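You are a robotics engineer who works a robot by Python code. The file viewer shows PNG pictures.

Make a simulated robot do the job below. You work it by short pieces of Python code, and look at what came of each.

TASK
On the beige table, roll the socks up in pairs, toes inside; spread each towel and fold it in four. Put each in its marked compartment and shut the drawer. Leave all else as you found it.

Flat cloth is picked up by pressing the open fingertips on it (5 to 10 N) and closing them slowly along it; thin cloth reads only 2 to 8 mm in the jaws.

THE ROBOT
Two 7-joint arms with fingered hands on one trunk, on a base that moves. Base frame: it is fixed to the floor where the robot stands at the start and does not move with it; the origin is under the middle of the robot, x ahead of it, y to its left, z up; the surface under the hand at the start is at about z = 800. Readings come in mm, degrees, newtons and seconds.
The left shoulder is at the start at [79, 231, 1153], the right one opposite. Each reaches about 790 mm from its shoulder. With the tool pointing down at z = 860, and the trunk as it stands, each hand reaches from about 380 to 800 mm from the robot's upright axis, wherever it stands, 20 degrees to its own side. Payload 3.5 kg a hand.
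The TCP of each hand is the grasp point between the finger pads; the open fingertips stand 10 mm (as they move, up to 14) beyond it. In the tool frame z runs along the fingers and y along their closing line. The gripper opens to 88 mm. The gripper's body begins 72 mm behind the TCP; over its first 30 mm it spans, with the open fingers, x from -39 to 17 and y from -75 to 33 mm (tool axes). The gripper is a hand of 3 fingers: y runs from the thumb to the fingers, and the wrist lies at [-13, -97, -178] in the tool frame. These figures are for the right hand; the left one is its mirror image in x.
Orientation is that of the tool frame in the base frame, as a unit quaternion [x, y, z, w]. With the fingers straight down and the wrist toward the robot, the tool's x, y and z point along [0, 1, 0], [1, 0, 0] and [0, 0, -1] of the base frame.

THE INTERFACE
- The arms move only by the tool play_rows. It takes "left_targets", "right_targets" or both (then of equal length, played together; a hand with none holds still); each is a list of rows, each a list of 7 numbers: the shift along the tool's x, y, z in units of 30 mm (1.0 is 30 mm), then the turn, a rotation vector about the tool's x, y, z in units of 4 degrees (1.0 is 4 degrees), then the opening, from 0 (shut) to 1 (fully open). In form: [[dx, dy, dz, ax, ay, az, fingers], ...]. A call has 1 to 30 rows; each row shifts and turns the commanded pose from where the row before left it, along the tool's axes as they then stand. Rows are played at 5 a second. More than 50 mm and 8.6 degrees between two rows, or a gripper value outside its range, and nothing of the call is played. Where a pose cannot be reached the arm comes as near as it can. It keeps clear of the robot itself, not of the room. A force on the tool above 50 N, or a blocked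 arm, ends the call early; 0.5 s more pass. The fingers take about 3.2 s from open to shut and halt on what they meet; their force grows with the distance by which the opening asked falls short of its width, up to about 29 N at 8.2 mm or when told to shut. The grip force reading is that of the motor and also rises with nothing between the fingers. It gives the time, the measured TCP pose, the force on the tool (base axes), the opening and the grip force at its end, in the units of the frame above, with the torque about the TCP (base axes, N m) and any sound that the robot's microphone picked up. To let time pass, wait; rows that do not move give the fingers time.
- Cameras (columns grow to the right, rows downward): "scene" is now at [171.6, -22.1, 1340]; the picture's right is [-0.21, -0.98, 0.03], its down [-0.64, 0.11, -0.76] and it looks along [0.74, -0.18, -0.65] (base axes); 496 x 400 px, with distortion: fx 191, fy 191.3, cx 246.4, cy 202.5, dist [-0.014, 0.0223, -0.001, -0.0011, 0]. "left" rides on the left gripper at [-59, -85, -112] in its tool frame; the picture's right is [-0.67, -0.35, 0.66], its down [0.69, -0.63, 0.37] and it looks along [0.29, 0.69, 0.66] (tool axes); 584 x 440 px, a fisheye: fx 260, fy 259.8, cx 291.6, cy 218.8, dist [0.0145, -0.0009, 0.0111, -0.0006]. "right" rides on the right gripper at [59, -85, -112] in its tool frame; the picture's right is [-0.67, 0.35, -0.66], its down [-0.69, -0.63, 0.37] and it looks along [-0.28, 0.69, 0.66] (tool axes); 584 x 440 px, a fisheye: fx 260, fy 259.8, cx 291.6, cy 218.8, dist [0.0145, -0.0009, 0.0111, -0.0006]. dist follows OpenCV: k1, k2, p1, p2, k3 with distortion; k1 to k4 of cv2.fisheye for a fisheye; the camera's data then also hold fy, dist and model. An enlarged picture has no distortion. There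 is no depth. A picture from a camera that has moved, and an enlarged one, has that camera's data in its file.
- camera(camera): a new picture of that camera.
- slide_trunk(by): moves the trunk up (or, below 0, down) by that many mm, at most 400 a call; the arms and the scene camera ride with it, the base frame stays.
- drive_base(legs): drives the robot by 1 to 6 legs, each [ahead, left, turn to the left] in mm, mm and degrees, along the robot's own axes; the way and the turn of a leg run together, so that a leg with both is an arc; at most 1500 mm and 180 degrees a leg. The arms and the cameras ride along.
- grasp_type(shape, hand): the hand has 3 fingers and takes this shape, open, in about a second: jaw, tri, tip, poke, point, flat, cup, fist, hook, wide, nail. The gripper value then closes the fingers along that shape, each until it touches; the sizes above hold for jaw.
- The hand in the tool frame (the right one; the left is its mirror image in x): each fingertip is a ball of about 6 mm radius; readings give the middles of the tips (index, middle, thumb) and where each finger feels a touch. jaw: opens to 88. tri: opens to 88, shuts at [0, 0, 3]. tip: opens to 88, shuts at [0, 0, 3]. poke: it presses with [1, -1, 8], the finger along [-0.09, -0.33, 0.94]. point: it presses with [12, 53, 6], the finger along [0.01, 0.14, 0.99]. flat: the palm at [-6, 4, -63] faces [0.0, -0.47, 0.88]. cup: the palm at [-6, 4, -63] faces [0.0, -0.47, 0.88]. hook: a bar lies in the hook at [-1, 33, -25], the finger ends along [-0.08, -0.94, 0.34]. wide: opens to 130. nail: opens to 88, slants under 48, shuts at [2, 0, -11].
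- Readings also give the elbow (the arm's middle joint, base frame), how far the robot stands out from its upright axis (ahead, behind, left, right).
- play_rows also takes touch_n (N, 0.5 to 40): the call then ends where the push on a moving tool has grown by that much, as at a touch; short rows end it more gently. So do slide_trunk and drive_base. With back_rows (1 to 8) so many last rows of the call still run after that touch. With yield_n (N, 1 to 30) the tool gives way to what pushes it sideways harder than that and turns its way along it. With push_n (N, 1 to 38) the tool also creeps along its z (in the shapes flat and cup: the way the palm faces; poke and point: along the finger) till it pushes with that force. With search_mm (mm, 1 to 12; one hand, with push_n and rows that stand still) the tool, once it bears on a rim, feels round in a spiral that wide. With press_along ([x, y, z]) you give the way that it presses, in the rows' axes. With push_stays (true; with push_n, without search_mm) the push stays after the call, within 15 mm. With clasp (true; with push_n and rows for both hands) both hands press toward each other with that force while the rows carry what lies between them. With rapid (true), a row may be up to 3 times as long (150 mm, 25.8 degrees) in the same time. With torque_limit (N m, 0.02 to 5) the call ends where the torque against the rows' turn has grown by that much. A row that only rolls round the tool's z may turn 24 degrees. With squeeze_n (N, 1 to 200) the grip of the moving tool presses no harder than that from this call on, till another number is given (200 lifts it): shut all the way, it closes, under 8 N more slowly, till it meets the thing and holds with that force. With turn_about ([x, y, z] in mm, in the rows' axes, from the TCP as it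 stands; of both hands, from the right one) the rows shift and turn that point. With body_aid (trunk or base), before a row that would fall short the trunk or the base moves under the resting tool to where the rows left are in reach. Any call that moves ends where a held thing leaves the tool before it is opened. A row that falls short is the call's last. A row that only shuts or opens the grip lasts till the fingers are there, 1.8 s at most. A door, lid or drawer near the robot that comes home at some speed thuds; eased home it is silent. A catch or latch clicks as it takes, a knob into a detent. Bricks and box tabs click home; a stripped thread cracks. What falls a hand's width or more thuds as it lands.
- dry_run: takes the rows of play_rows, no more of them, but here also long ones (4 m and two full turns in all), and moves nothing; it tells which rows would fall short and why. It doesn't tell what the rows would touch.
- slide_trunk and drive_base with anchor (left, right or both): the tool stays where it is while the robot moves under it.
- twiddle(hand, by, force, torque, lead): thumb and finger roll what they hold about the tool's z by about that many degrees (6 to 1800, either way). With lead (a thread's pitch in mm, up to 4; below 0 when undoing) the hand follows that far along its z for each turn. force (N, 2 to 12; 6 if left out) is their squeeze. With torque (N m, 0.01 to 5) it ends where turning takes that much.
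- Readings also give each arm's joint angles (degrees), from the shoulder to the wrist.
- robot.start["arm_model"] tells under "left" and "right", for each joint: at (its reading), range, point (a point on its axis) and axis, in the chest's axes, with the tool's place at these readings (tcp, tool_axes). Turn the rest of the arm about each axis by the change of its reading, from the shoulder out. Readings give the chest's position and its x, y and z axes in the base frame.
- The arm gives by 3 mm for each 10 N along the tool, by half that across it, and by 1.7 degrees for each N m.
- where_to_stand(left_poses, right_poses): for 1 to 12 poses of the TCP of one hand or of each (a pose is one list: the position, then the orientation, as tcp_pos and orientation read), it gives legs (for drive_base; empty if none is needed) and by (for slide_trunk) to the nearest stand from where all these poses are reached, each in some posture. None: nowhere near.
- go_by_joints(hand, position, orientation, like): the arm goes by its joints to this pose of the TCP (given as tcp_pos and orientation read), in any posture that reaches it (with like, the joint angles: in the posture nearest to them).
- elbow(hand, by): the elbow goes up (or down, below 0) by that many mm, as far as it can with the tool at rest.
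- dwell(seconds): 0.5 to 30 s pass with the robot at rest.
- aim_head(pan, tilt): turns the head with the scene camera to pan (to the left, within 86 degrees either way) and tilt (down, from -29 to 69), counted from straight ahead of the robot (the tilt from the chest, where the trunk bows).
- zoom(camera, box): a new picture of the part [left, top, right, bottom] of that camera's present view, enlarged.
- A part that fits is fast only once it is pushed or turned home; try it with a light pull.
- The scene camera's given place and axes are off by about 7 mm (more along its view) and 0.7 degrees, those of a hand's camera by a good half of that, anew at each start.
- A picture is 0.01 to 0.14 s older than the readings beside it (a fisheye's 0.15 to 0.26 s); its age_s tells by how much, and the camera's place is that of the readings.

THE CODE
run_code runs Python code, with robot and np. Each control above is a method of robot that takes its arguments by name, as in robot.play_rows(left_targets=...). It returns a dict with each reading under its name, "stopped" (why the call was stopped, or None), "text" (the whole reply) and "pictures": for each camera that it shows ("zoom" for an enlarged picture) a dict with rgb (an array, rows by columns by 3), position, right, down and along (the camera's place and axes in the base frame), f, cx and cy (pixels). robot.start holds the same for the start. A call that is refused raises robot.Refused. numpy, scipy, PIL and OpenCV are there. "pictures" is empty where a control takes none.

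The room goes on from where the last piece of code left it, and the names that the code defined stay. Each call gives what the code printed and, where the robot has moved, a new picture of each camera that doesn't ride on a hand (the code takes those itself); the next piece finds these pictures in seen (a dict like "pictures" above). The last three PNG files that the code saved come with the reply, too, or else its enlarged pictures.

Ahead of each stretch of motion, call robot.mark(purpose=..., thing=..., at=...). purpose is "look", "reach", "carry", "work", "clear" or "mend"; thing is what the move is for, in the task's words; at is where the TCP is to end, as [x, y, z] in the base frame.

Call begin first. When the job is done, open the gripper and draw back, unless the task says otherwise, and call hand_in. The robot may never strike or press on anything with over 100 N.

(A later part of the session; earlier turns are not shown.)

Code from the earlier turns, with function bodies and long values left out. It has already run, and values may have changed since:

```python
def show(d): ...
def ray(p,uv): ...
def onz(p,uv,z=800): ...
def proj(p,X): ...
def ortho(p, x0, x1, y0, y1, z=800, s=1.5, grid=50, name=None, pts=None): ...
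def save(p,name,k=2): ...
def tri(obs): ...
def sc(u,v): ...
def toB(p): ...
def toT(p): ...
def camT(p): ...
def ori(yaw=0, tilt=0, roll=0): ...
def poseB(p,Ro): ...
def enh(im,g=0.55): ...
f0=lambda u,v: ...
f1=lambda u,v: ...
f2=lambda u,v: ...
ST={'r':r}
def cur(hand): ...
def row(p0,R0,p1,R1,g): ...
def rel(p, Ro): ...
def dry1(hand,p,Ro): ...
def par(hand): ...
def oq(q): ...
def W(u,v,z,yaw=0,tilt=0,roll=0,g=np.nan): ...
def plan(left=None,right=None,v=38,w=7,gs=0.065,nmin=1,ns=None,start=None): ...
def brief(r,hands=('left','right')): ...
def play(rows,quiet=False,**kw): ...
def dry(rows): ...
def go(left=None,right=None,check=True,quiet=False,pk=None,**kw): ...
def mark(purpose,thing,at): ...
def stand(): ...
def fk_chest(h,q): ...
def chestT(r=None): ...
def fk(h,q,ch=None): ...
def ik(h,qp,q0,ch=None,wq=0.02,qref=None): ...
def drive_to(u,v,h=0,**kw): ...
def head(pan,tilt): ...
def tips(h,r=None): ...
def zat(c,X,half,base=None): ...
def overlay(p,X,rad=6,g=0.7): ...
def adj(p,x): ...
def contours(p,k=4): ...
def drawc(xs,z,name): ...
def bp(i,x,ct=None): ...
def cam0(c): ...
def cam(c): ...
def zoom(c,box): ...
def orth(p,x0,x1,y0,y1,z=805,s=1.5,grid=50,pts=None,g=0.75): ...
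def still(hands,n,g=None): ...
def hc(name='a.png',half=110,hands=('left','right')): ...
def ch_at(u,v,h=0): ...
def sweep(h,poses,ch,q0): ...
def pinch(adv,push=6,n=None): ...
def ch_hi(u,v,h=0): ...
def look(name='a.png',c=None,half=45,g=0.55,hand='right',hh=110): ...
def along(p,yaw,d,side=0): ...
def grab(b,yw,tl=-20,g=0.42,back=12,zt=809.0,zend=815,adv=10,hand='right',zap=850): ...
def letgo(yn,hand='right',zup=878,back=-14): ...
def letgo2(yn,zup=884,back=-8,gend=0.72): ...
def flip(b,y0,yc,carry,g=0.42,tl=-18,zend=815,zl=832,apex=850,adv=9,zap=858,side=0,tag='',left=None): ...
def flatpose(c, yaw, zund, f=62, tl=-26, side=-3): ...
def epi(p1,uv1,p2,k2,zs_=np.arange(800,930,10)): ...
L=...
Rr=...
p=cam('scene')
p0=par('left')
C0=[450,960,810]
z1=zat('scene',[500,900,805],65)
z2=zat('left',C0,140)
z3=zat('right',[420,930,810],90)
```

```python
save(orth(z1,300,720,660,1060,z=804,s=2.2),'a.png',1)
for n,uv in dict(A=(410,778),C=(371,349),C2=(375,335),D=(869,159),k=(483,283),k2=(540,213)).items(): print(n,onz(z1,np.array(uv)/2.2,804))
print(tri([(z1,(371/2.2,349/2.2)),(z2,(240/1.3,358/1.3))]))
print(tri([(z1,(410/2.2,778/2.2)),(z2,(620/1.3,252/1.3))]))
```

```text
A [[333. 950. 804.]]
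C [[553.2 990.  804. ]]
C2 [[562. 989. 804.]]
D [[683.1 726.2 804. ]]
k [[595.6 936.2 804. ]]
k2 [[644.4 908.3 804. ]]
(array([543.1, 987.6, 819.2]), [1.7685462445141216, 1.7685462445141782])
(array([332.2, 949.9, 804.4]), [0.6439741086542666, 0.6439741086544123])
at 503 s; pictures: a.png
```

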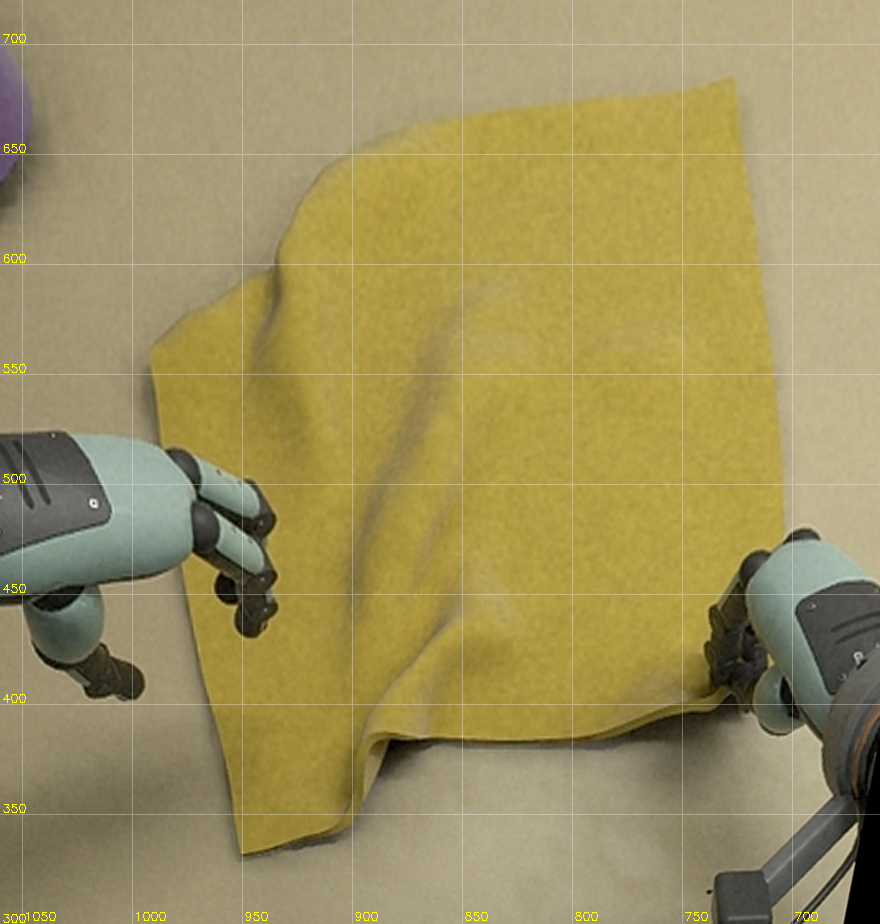

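```python
A=np.array([332.2,949.9]); 
def cpt(C,a1,a2,d1,d2): return np.array(C[:2])+d1*np.array([np.cos(np.radians(a1)),np.sin(np.radians(a1))])+d2*np.array([np.cos(np.radians(a2)),np.sin(np.radians(a2))])
F=cpt(A,10,-78,20,22); print(F)
for yw in (-40,-50,-60,-70):
    c=along(F,yw,-24)
    rows=plan(left=[W(*c,850,yw,-3,g=0.42),W(*c,812,yw,-3),W(*along(c,yw,17),812,yw,-3),W(400,960,900,yw,-3)]); print(yw,c,dry(rows))
```

```text
[356.5 931.9]
-40 [338.1 947.3] (False, 'left hand would fall short: row 2, 3 (row 2: joint 4 at its end (1 is at the shoulder); short by 15.0 mm and 6.0 degrees; another posture of the arm reaches the last pose; with body_aid the robot looks for a place from which the rows are in reach)')
-50 [341.  950.2] (False, 'left hand would fall short: row 1 (row 1: joint 4 at its end (1 is at the shoulder); short by 9.0 mm and 2.0 degrees; another posture of the arm reaches the last pose; with body_aid the robot looks for a place from which the rows are in reach)')
-60 [344.5 952.6] (True, 'every row is in reach')
-70 [348.3 954.4] (True, 'every row is in reach')
at 503 s; pictures: scene
```

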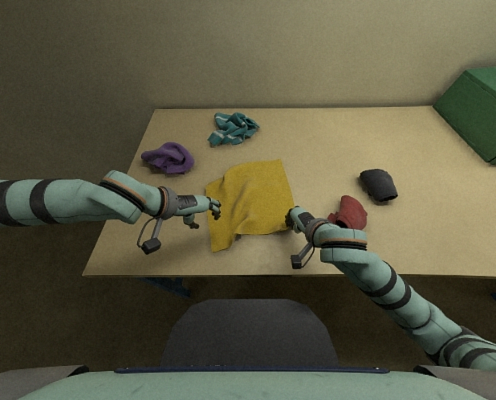

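```python
yw=-58; F=cpt(A,10,-78,19,24); c=along(F,yw,-24)
mark('reach','yellow towel',[*along(c,yw,17),812])
r=go(left=[W(*c,845,yw,-3,g=0.42),W(*c,815,yw,-3)],v=[22,14])
r=play(still(['left'],4),push_n=6)
r=pinch({'left':17})
look('a.png',half=36,hand='left',hh=90,g=0.7)
```

```text
t=504.7 stop=None
 left [343.  949.8 815.2 -58.   -2.8  -0. ] F=[-0.1  1.7  2.2] w=37.4 gf=0.0 el=[ 194. 1312.  953.]
  | left joints allow a turn about the tool's z of: [280.0, -20.0]
t=505.7 stop=None
 left [342.5 949.6 812.3 -58.   -2.8  -0. ] F=[0.5 2.  2.9] w=37.4 gf=0.1 el=[ 192. 1312.  952.]
  | left_mean force: [0.42, 1.79, 2.28]
  | right_mean force: [0.17, -0.41, 0.26]
  | left joints allow a turn about the tool's z of: [280.0, -80.0]
t=507.8 stop=stopped in row 8 (left hand): the held thing left the tool; the commanded pose is now the measured one
 left [350.1 939.7 811.7 -58.   -2.8  -0. ] F=[0.2 1.2 2.7] w=6.8 gf=22.8 el=[ 203. 1302.  946.]
  | left joints allow a turn about the tool's z of: [280.0, -100.0]
  | stopped in row 8 (left hand): the held thing left the tool; the commanded pose is now the measured one
at 508 s; pictures: scene, a.png
```

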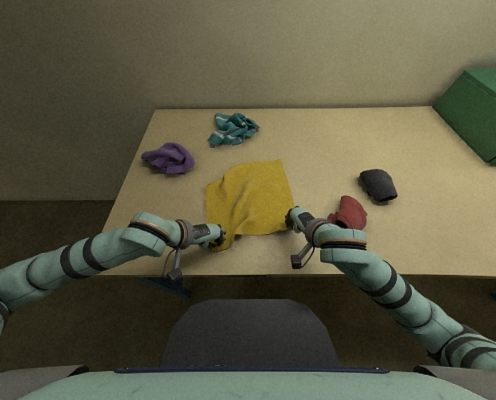

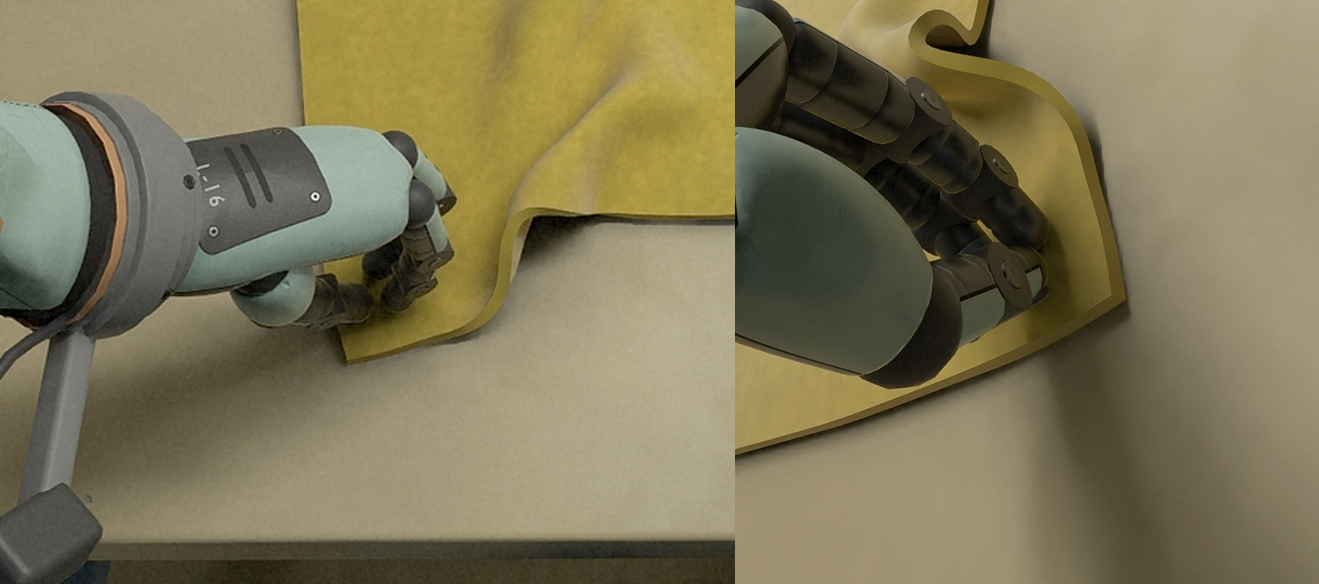

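```python
z2=zat('left',par('left')[:3],90); A=onz(z2,(1124-735,298),804)[0]; print(A)
yw=-55; T0=cpt(A,10,-78,12,8); c=along(T0,yw,25)
mark('mend','yellow towel',[*c,812])
r=go(left=[W(*(0.5*(c+par('left')[:2])),826,yw,-2,g=0.25),W(*c,822,yw,-2,g=0.44),W(*c,812,yw,-2,g=0.44)],v=12,gs=0.11)
r=play(still(['left'],6),push_n=7)
print(tips('left'))
look('a.png',half=36,hand='left',hh=90,g=0.7)
```

```text
[329.9 947.  804. ]
t=509.3 stop=None
 left [357.7 920.3 812.7 -55.1  -1.9   0.4] F=[-0.1  1.1  6.3] w=36.7 gf=0.0 el=[ 220. 1279.  933.]
  | left joints allow a turn about the tool's z of: [280.0, -90.0]
t=510.6 stop=None
 left [358.  920.  812.9 -55.1  -1.9   0.4] F=[0.3 0.3 6.7] w=39.2 gf=0.1 el=[ 220. 1279.  933.]
  | left_mean force: [0.38, 0.33, 6.85]
  | right_mean force: [0.11, -0.25, 0.41]
  | left joints allow a turn about the tool's z of: [280.0, -90.0]
[[368.7 896.3 810.3]
 [379.8 904.1 810.7]
 [342.4 941.6 810.2]]
at 511 s; pictures: scene, a.png
```

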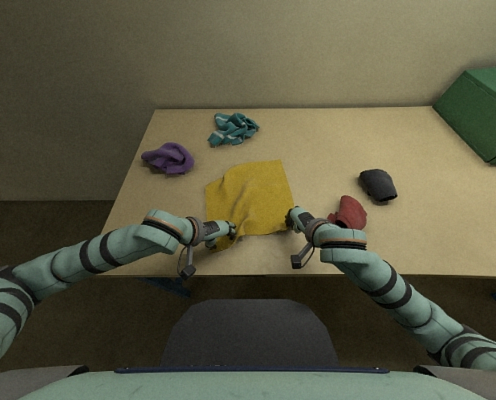

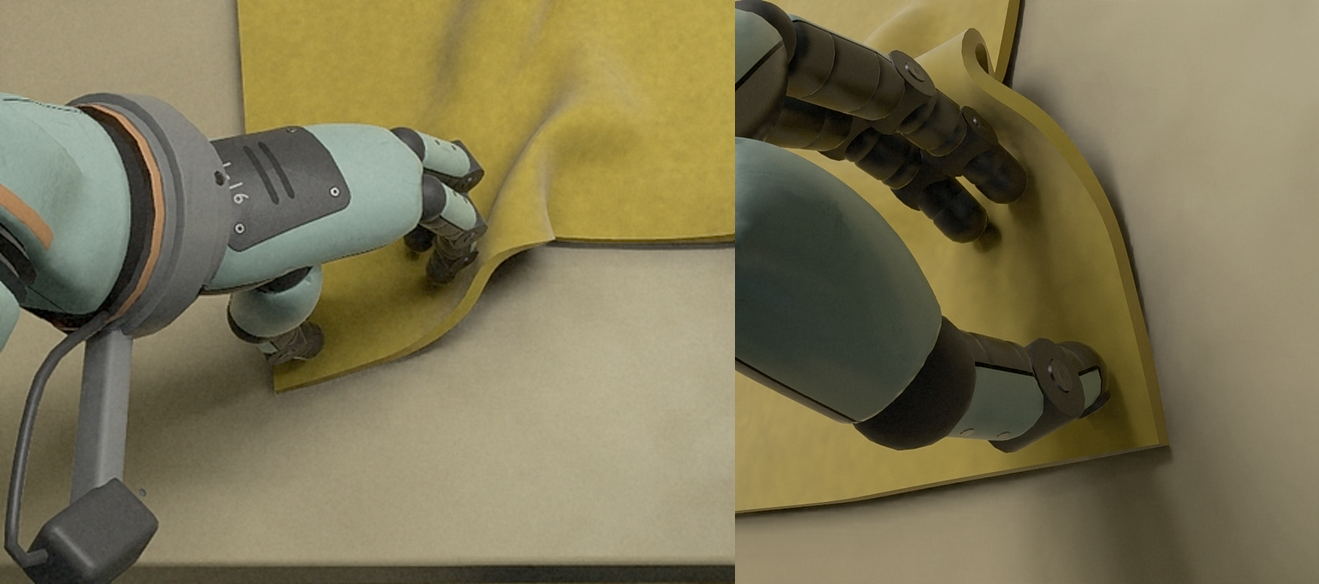

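```python
mark('reach','yellow towel',[*c,812])
r=pinch({'left':0},push=7,n=10)
look('a.png',half=36,hand='left',hh=90,g=0.7)
```

```text
t=514.8 stop=None
 left [357.2 920.9 812.1 -55.2  -2.    0.5] F=[-0.8 -0.   6.8] w=5.5 gf=28.8 el=[ 218. 1280.  933.]
  | left_mean force: [-0.07, 0.72, 7.01]
  | right_mean force: [0.07, -0.21, 0.47]
  | left joints allow a turn about the tool's z of: [280.0, -90.0]
at 515 s; pictures: scene, a.png
```

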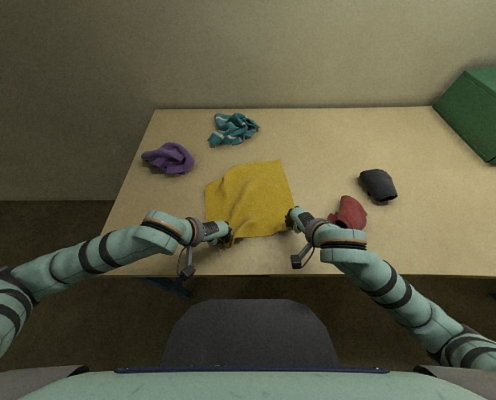

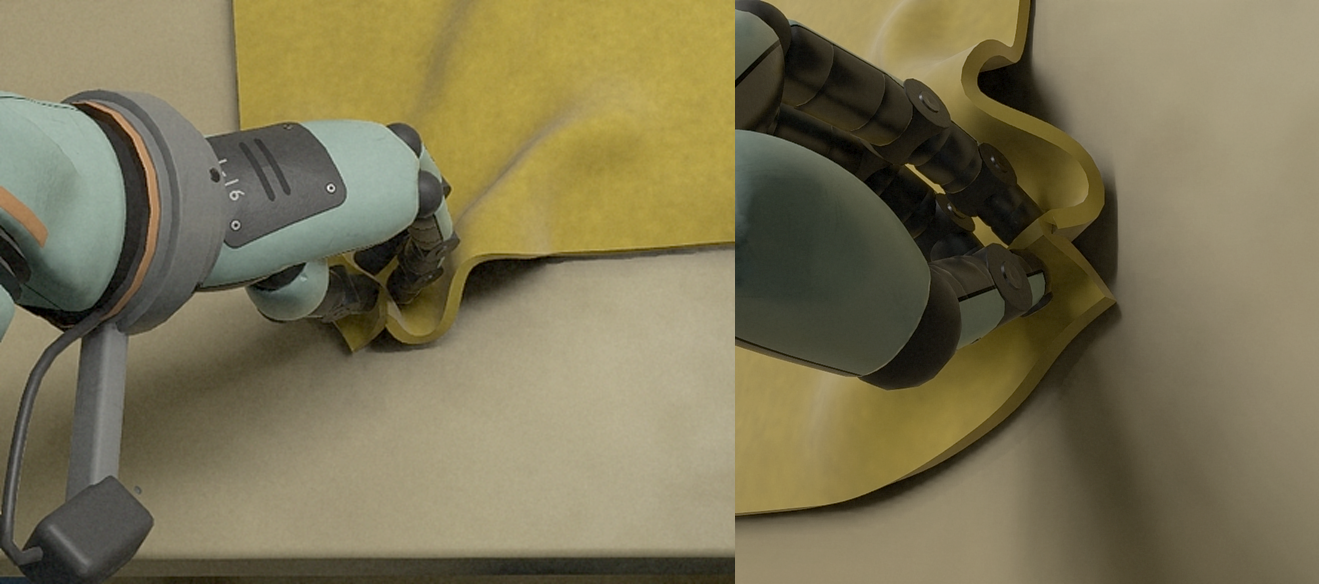

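```python
mark('work','yellow towel',[720,730,1115])
r=go(left=[W(400,935,880,-50,-5),W(540,955,1040,-40,-22),W(720,957,1118,-35,-32)],right=[W(420,722,880,16,-12),W(540,732,1040,16,-22),W(720,732,1115,16,-32)],v=32)
p=cam('scene'); 
z1=zat('scene',[700,850,960],75); save(enh(z1['rgb'],.7),'b.png',2)
pl=cam('left');pr=cam('right')
save(np.hstack([enh(pl['rgb'],.7),enh(pr['rgb'],.7)]),'a.png',1.3)
```

```text
t=519.2 stop=None
 left [ 722.9  959.1 1113.9  -34.7  -31.7   -0.2] F=[-1.4  1.8  1.9] w=5.1 gf=28.6 el=[ 370. 1202. 1073.]
 right [ 720.   732.7 1115.4   16.   -31.8   -0. ] F=[ 1.7  0.5 -0.6] w=0.0 gf=29.0 el=[ 373.  550. 1028.]
  | left joints allow a turn about the tool's z of: [60.0, -130.0]
  | right joints allow a turn about the tool's z of: [120.0, -90.0]
at 520 s; pictures: scene, b.png, a.png
```

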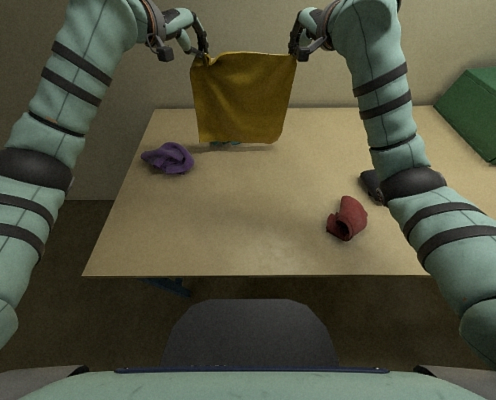

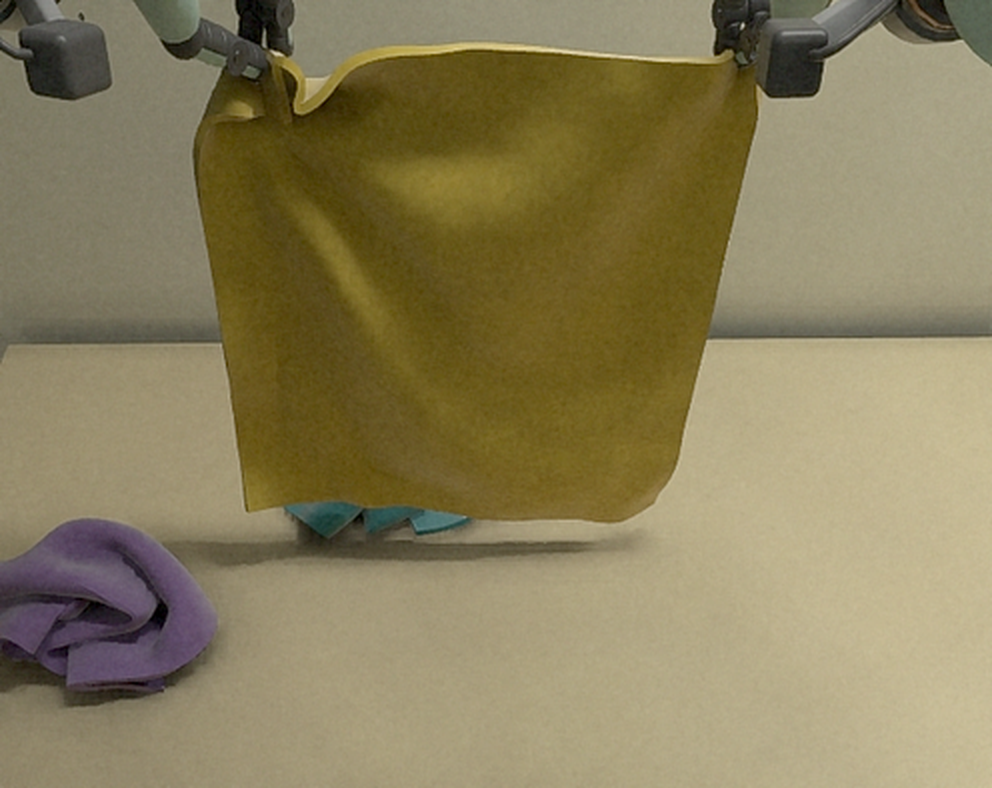

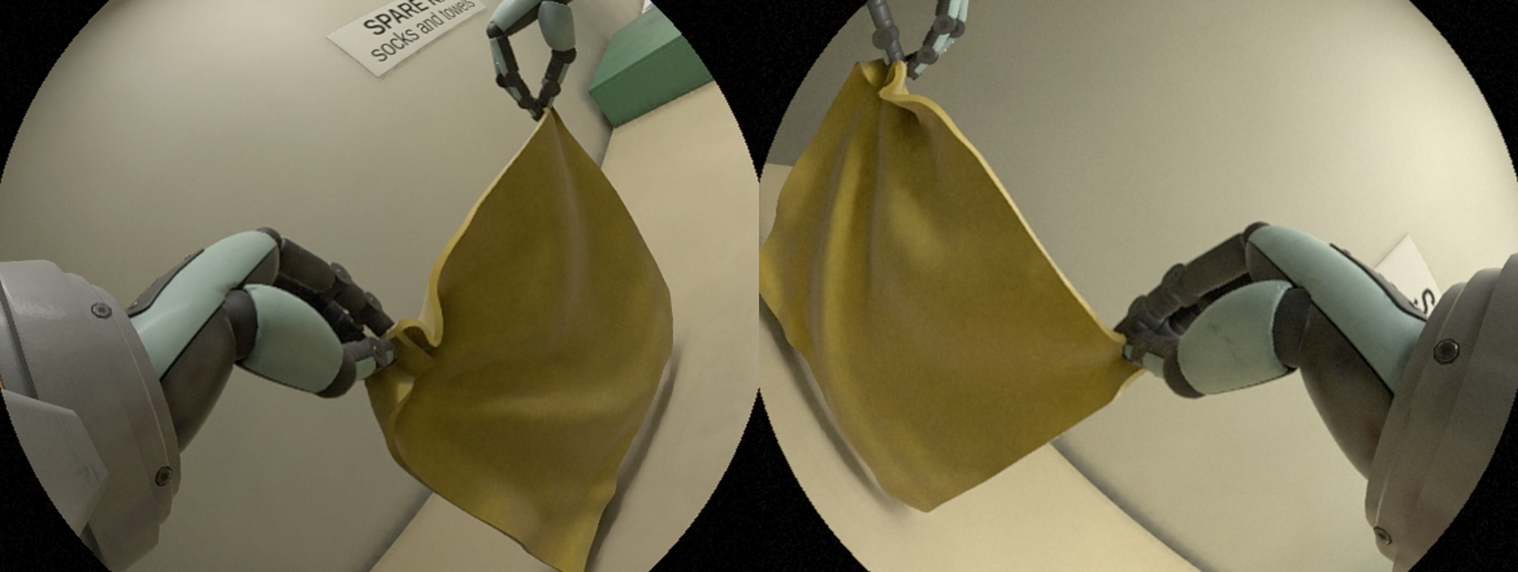

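```python
mark('work','yellow towel',[400,728,821])
L=[W(690,965,1080,-35,-32),W(625,967,1040,-35,-30),W(520,967,935,-35,-22),W(432,967,848,-38,-14),W(402,967,826,-40,-10)]
Rr=[W(688,729,1082,16,-32),W(623,728,1042,16,-30),W(518,728,937,16,-22),W(430,728,848,18,-14),W(400,728,821,20,-10)]
r=go(left=L,right=Rr,v=[20,24,26,24,14])
z1=zat('scene',[530,850,805],70); save(enh(z1['rgb'],.7),'b.png',2); hc('a.png',110)
```

```text
t=524.8 stop=None
 left [402.2 965.2 825.7 -40.1 -10.2  -0. ] F=[2.5 1.7 1.9] w=1.3 gf=28.9 el=[ 169. 1299.  925.]
 right [401.  728.8 819.8  19.9 -10.5   0.1] F=[ 0.7 -0.8  1.1] w=0.0 gf=29.2 el=[110. 481. 854.]
  | left joints allow a turn about the tool's z of: [290.0, -80.0]
  | right joints allow a turn about the tool's z of: [50.0, -300.0]
at 525 s; pictures: scene, b.png, a.png
```

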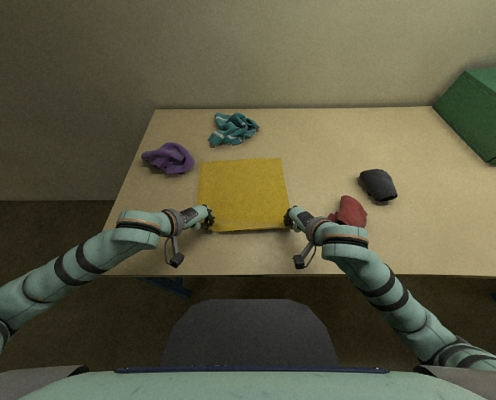

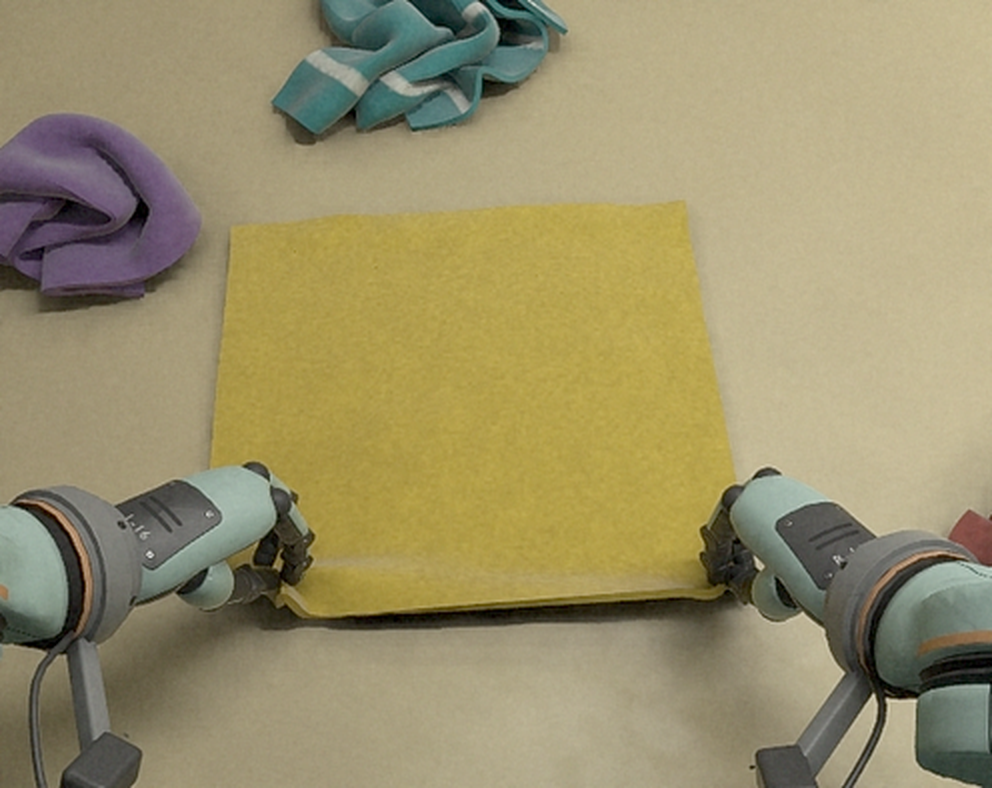

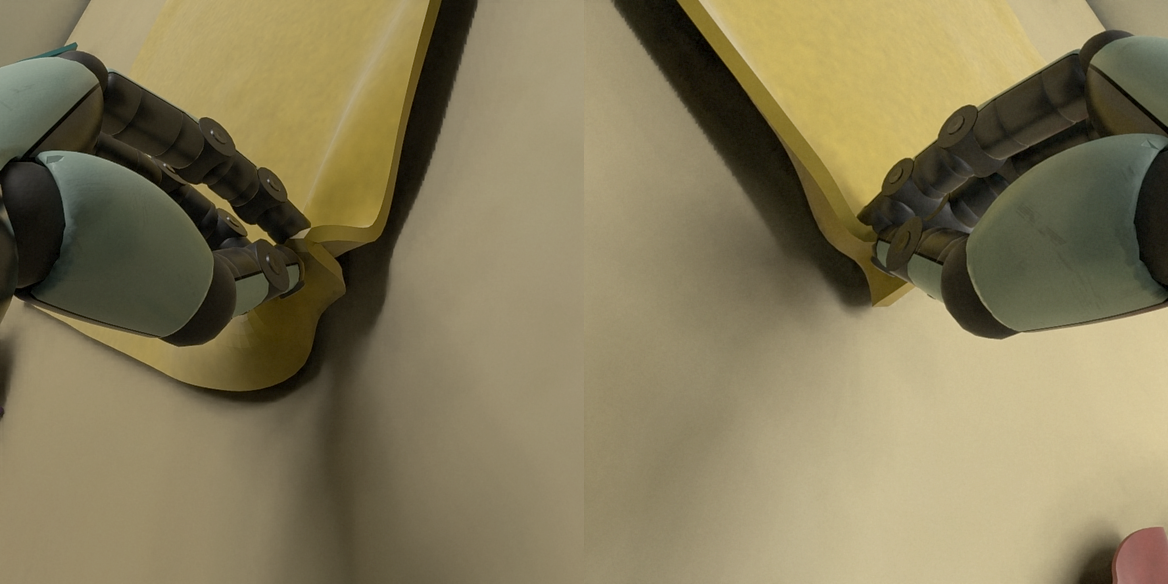

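```python
Cc=onz(z1,(231/2,226/2),804)[0]; Dd=onz(z1,(685/2,201/2),804)[0]; print(Cc,Dd)
mark('clear','yellow towel',[600,745,885])
pl_,pr_=par('left'),par('right')
L=[W(*along(pl_,-40,-10),822,-40,-8,g=0.36),W(*along(pl_,-42,-20),845,-44,-6,g=0.4),W(450,985,890,-36,-4),W(600,998,880,-8,-2,g=0.38)]
Rr=[W(*along(pr_,20,-12),820,22,-8,g=0.36),W(*along(pr_,22,-24),842,36,-4,g=0.4),W(450,725,890,30,-4),W(615,745,880,5,-2,g=0.38)]
r=go(left=L,right=Rr,v=[14,14,28,34],gs=0.09)
z1=zat('scene',[530,860,805],70); save(enh(z1['rgb'],.7),'b.png',2); save(orth(z1,330,740,660,1070,z=804,s=2.2),'a.png',1)
```

```text
[ 670.4 1024.7  804. ] [690.3 724.6 804. ]
t=529.1 stop=None
 left [599.6 999.3 879.1  -7.8  -2.1  -0.5] F=[-1.2 -0.2  1.4] w=32.3 gf=0.0 el=[ 311. 1235.  982.]
 right [616.6 744.9 878.2   5.   -1.7  -0. ] F=[-0.1  0.1  0.9] w=33.7 gf=0.0 el=[317. 547. 940.]
  | left joints allow a turn about the tool's z of: [140.0, -110.0]
  | right joints allow a turn about the tool's z of: [100.0, -120.0]
at 529 s; pictures: scene, b.png, a.png
```

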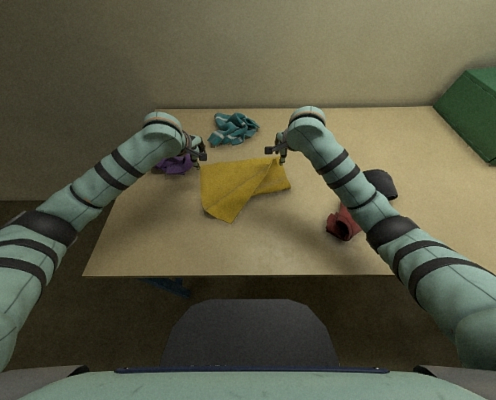

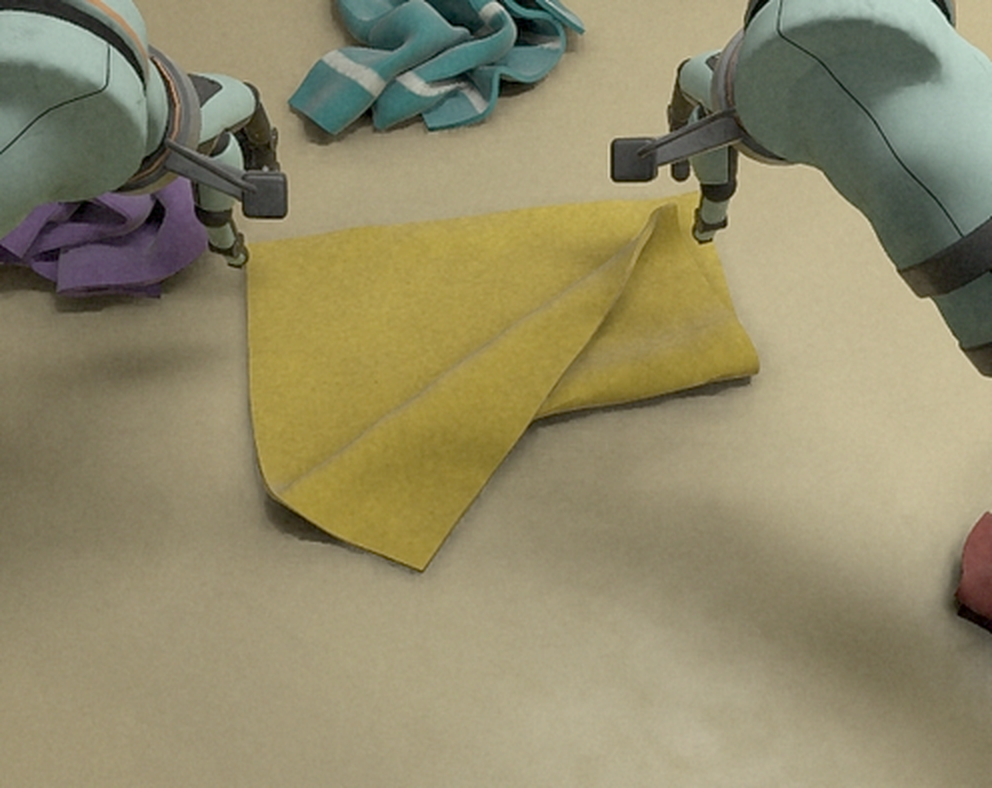

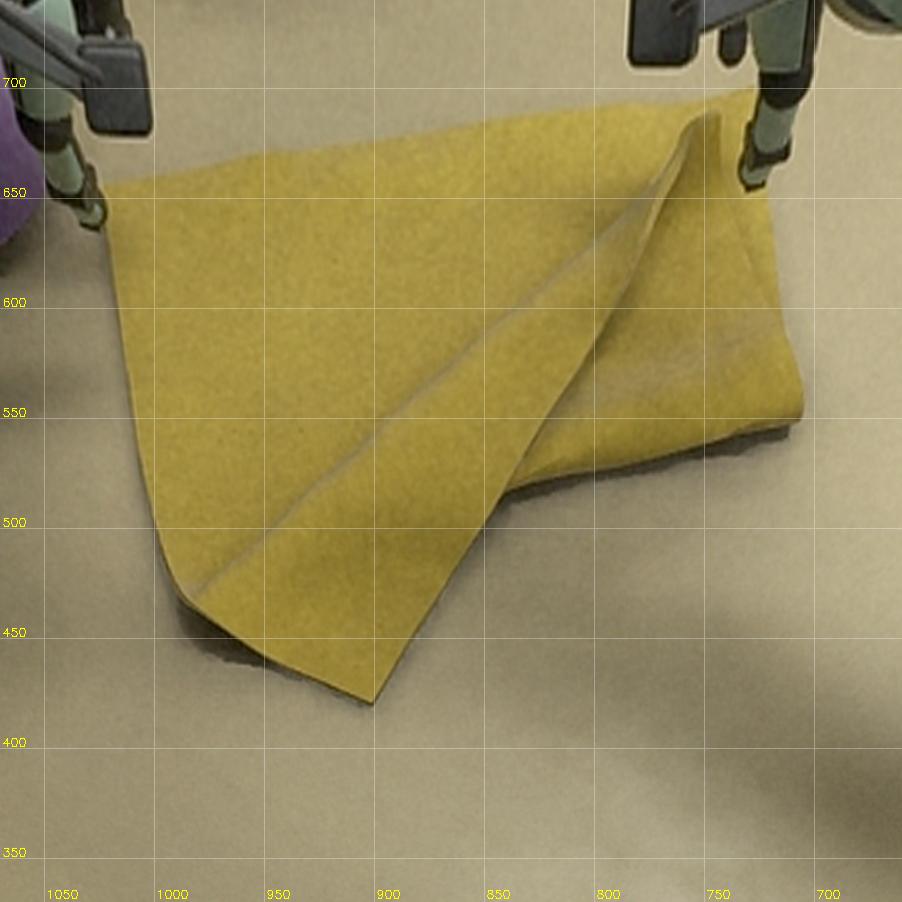

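```python
z3=zat('right',[640,750,830],130); z2=zat('left',[620,780,830],90)
save(np.hstack([enh(z2['rgb'],.7),enh(z3['rgb'],.7)]),'a.png',1.3)
z4=zat('scene',[660,750,830],25); save(enh(z4['rgb'],.7),'b.png',1.8)
print(ST['r']['text'])
```

```text
clock: 529.1
left_tcp_pos: [726.5, 911.2, 879.1]
left_orientation: [0.795, 0.606, 0.008, 0.017]
left_ft_force: [-1.2, 0.0, 1.4]
left_moment: [0.13, -0.17, 0.08]
left_width: 32.3
left_grasp_force: 0.0
left_shape: jaw
left_fingertips: [[-4.9, 22.2, 4.3], [8.4, 22.6, 2.6], [-0.4, -24.0, 2.7]]
left_joint angles: [52.7, 41.4, -36.2, 102.5, 62.3, -95.1, 72.9]
left_elbow: [472.0, 1183.0, 982.0]
right_tcp_pos: [709.7, 656.8, 878.2]
right_orientation: [0.723, 0.691, 0.01, 0.011]
right_ft_force: [-0.1, 0.1, 0.9]
right_moment: [0.05, 0.03, -0.09]
right_width: 33.7
right_grasp_force: 0.0
right_shape: jaw
right_fingertips: [[5.0, 21.5, 3.5], [-9.0, 21.8, 2.2], [1.0, -23.9, 2.0]]
right_joint angles: [52.0, 22.6, -26.4, 94.5, 52.1, -105.7, 69.3]
right_elbow: [387.0, 500.0, 940.0]
left joints allow a turn about the tool's z of: [140.0, -110.0]
right joints allow a turn about the tool's z of: [100.0, -120.0]
trunk travel left (down, up): [-209.0, 245.0]
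robot x, y, heading: [125.8, 837.5, -7.9]
stands out: [650.0, 250.0, 460.0, 370.0]
chest position: [153.2, 836.7, 1131.5]
chest axes: [[0.9776, -0.1337, -0.1628], [0.1355, 0.9908, -0.0004], [0.1613, -0.0217, 0.9867]]
head pan, tilt: [-0.1, 48.1]
at 529 s; pictures: a.png, b.png
```

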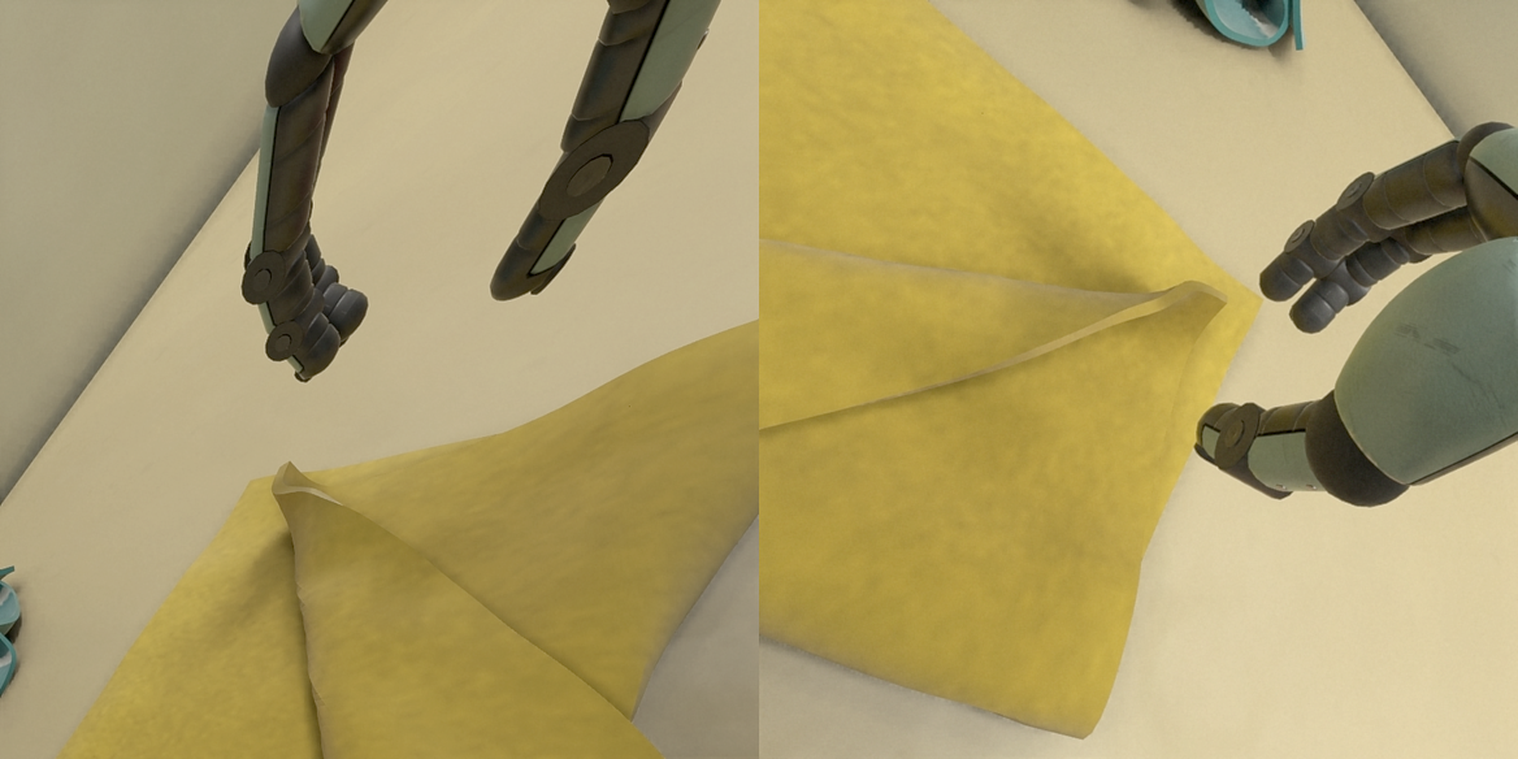

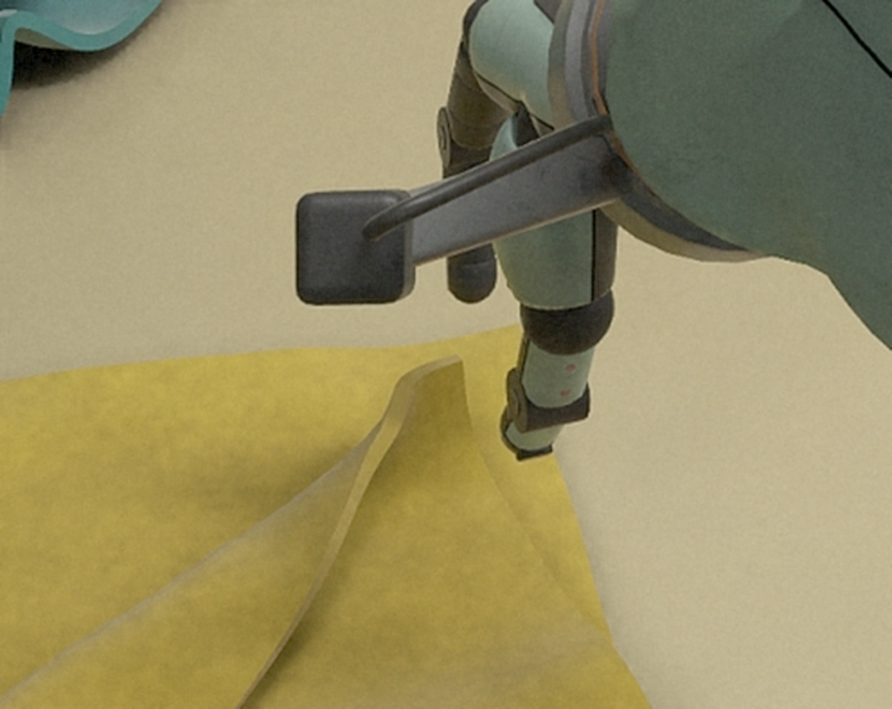

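```python
Bq,e=tri([(z4,(460/1.8,357/1.8)),(z2,(289/1.3,463/1.3)),(z3,((1226-759)/1.3,302/1.3))]); print(Bq,e)
print('D',onz(z3,((1262-759)/1.3,296/1.3),804),onz(z2,(250/1.3,482/1.3),804))
z5=zat('scene',[440,930,805],22); save(enh(z5['rgb'],.7),'b.png',1.8)
z6=zat('left',[640,1000,805],110); save(enh(z6['rgb'],.7),'a.png',1.3)
print('A',onz(z1,(423/2,570/2),804),'C',onz(z1,(246/2,243/2),804))
```

```text
[656.7 747.9 834.7] [1.7355702710979313, 0.8020905610329802, 1.8967561274649691]
D [[701.3 722.9 804. ]] [[700.2 719.9 804. ]]
A [[420.4 900.1 804. ]] C [[ 656.  1023.8  804. ]]
at 529 s; pictures: b.png, a.png
```

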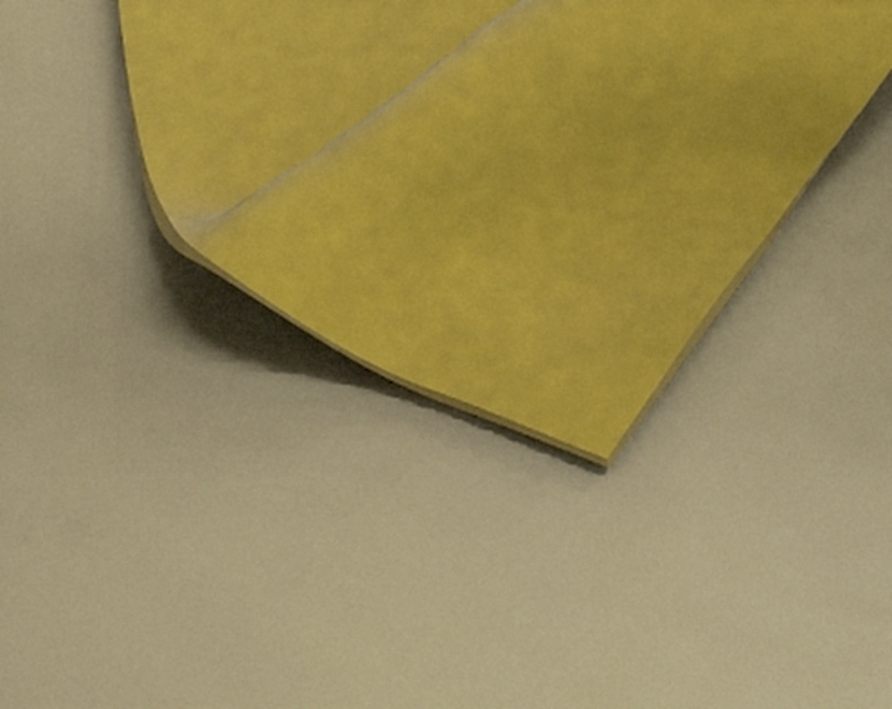

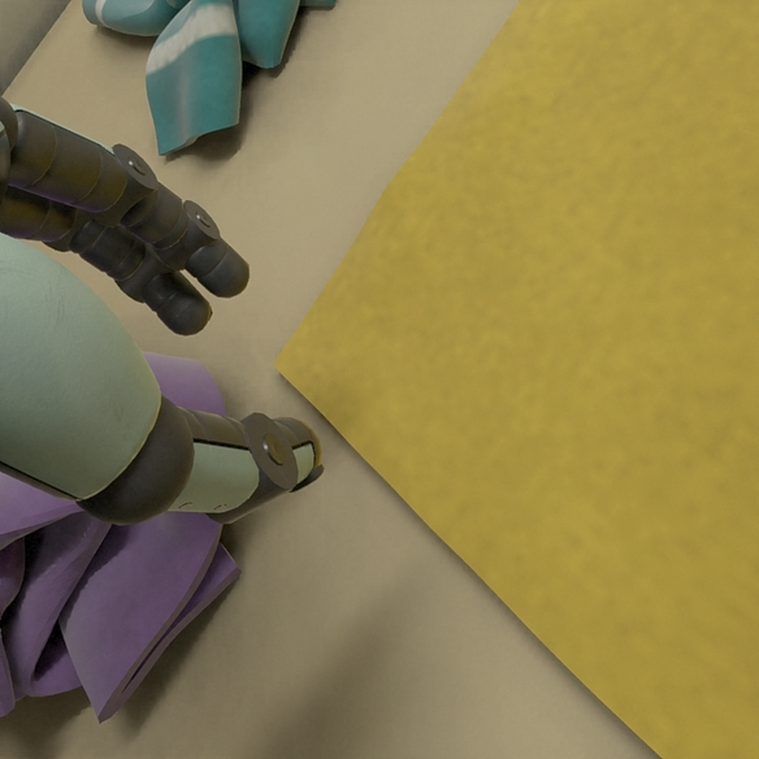

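```python
A=onz(z5,(607/1.8,460/1.8),804)[0]; C=onz(z6,(277/1.3,367/1.3),804)[0]; print(A,C)
def fpinch_pose(T0,yw,g): return along(T0,yw,(g*88+12)/2)
yw=18; g0=0.36; T0=cpt(A,66,-33,9,9); c=fpinch_pose(T0,yw,g0); print(c)
path=[W(480,935,870,8,-2,g=g0),W(*c,840,yw,-2),W(*c,813,yw,-2)]
rows=plan(left=path+[W(475,945,865,22,0),W(531,975,890,30,3),W(590,1000,865,36,6),W(625,1000,830,40,8),W(660,1025,835,40,8)],v=34); print(dry(rows))
```

```text
[419.7 900.8 804. ] [ 652.3 1024.1  804. ]
[451.7 910.8]
(True, 'every row is in reach')
at 529 s; pictures: scene
```

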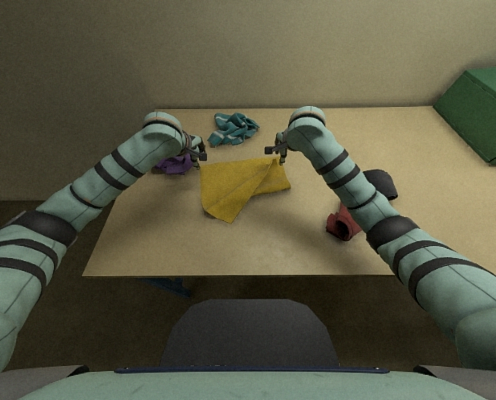

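```python
mark('mend','yellow towel',[*c,812])
r=go(left=path,v=[36,22,14])
r=play(still(['left'],4),push_n=7)
r=pinch({'left':0},push=7,n=8)
look('a.png',half=36,hand='left',hh=90,g=0.7)
```

```text
t=531.2 stop=None
 left [452.  911.3 813.8  17.7  -2.2   0.5] F=[-0.4  0.7  5.9] w=30.8 gf=0.1 el=[ 273. 1152.  896.]
  | left joints allow a turn about the tool's z of: [220.0, -30.0]
t=532.4 stop=None
 left [452.3 911.3 813.4  17.7  -2.2   0.5] F=[-0.1  1.5  7.2] w=31.2 gf=0.1 el=[ 273. 1152.  896.]
  | left_mean force: [-0.24, 1.11, 6.33]
  | right_mean force: [0.03, 0.72, 1.25]
  | left joints allow a turn about the tool's z of: [220.0, -30.0]
t=536.0 stop=stopped in row 8 (left hand): the held thing left the tool; the commanded pose is now the measured one
 left [451.8 911.6 812.5  17.7  -2.3   0.4] F=[-1.3  1.   8.2] w=0.0 gf=0.1 el=[ 273. 1153.  897.]
  | left_mean force: [-0.05, 0.89, 5.61]
  | right_mean force: [0.04, 0.73, 1.25]
  | left joints allow a turn about the tool's z of: [220.0, -30.0]
  | stopped in row 8 (left hand): the held thing left the tool; the commanded pose is now the measured one
at 537 s; pictures: scene, a.png
```

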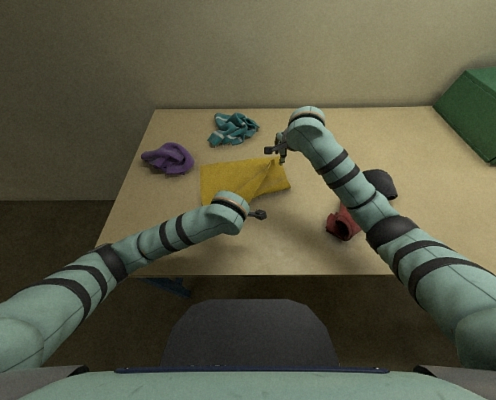

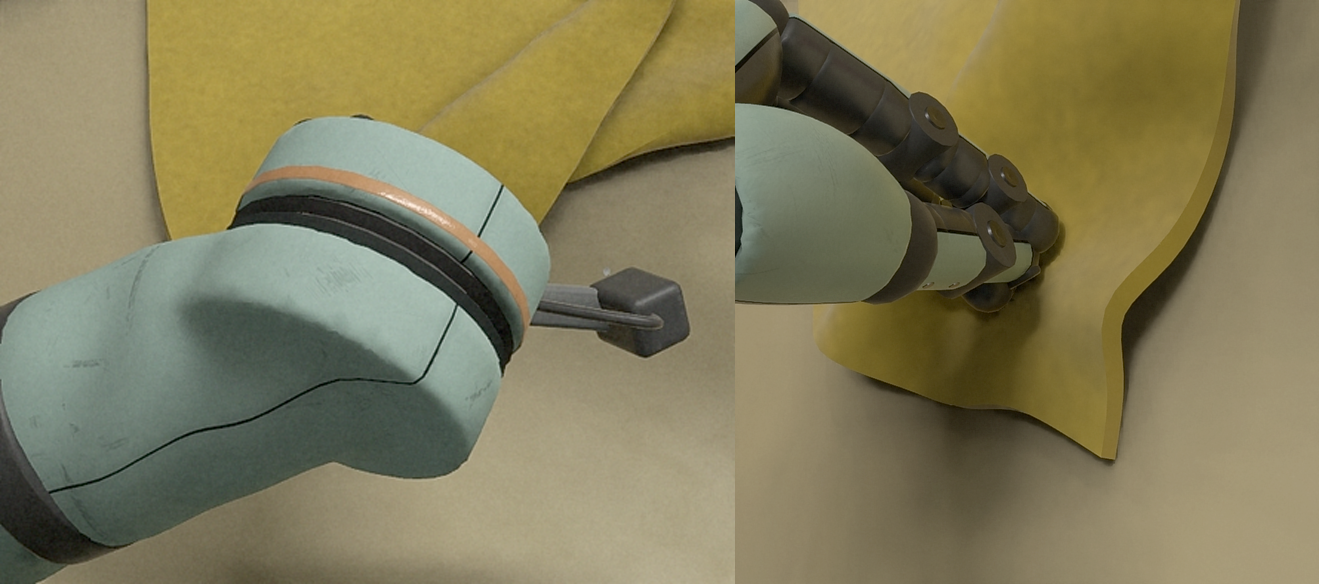

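```python
z2=zat('left',par('left')[:3],90); A=onz(z2,(1110-735,457),806)[0]; print(A, onz(z2,(1015-735,408),806)[0], onz(z2,(1112-735,320),808)[0])
yw=18; g0=0.46; T0=along(A,yw,14); c=fpinch_pose(T0,yw,g0); print(c)
mark('mend','yellow towel',[*c,812])
r=go(left=[W(*(0.5*(c+par('left')[:2])),828,yw,-4,g=0.25),W(*c,826,yw,-5,g=g0),W(*c,814,yw,-5,g=g0)],v=12,gs=0.11)
r=play(still(['left'],5),push_n=8)
print(tips('left'))
look('a.png',half=36,hand='left',hh=90,g=0.7)
```

```text
[412.2 902.9 806. ] [426.2 924.1 806. ] [435.1 895.6 808. ]
[450.5 915.3]
t=538.4 stop=None
 left [451.2 915.4 813.8  18.   -4.6  -0. ] F=[ 0.1  2.3 10.9] w=37.4 gf=0.0 el=[ 269. 1158.  895.]
  | left joints allow a turn about the tool's z of: [220.0, -30.0]
t=539.8 stop=None
 left [451.1 915.7 814.4  18.   -4.7   0.1] F=[1.4 1.8 7. ] w=41.8 gf=0.0 el=[ 269. 1157.  895.]
  | left_mean force: [1.45, 1.95, 8.52]
  | right_mean force: [0.17, 0.42, 1.28]
  | left joints allow a turn about the tool's z of: [220.0, -30.0]
[[478.8 919.3 814.2]
 [474.1 934.3 812.7]
 [424.5 907.  810.5]]
at 540 s; pictures: scene, a.png
```

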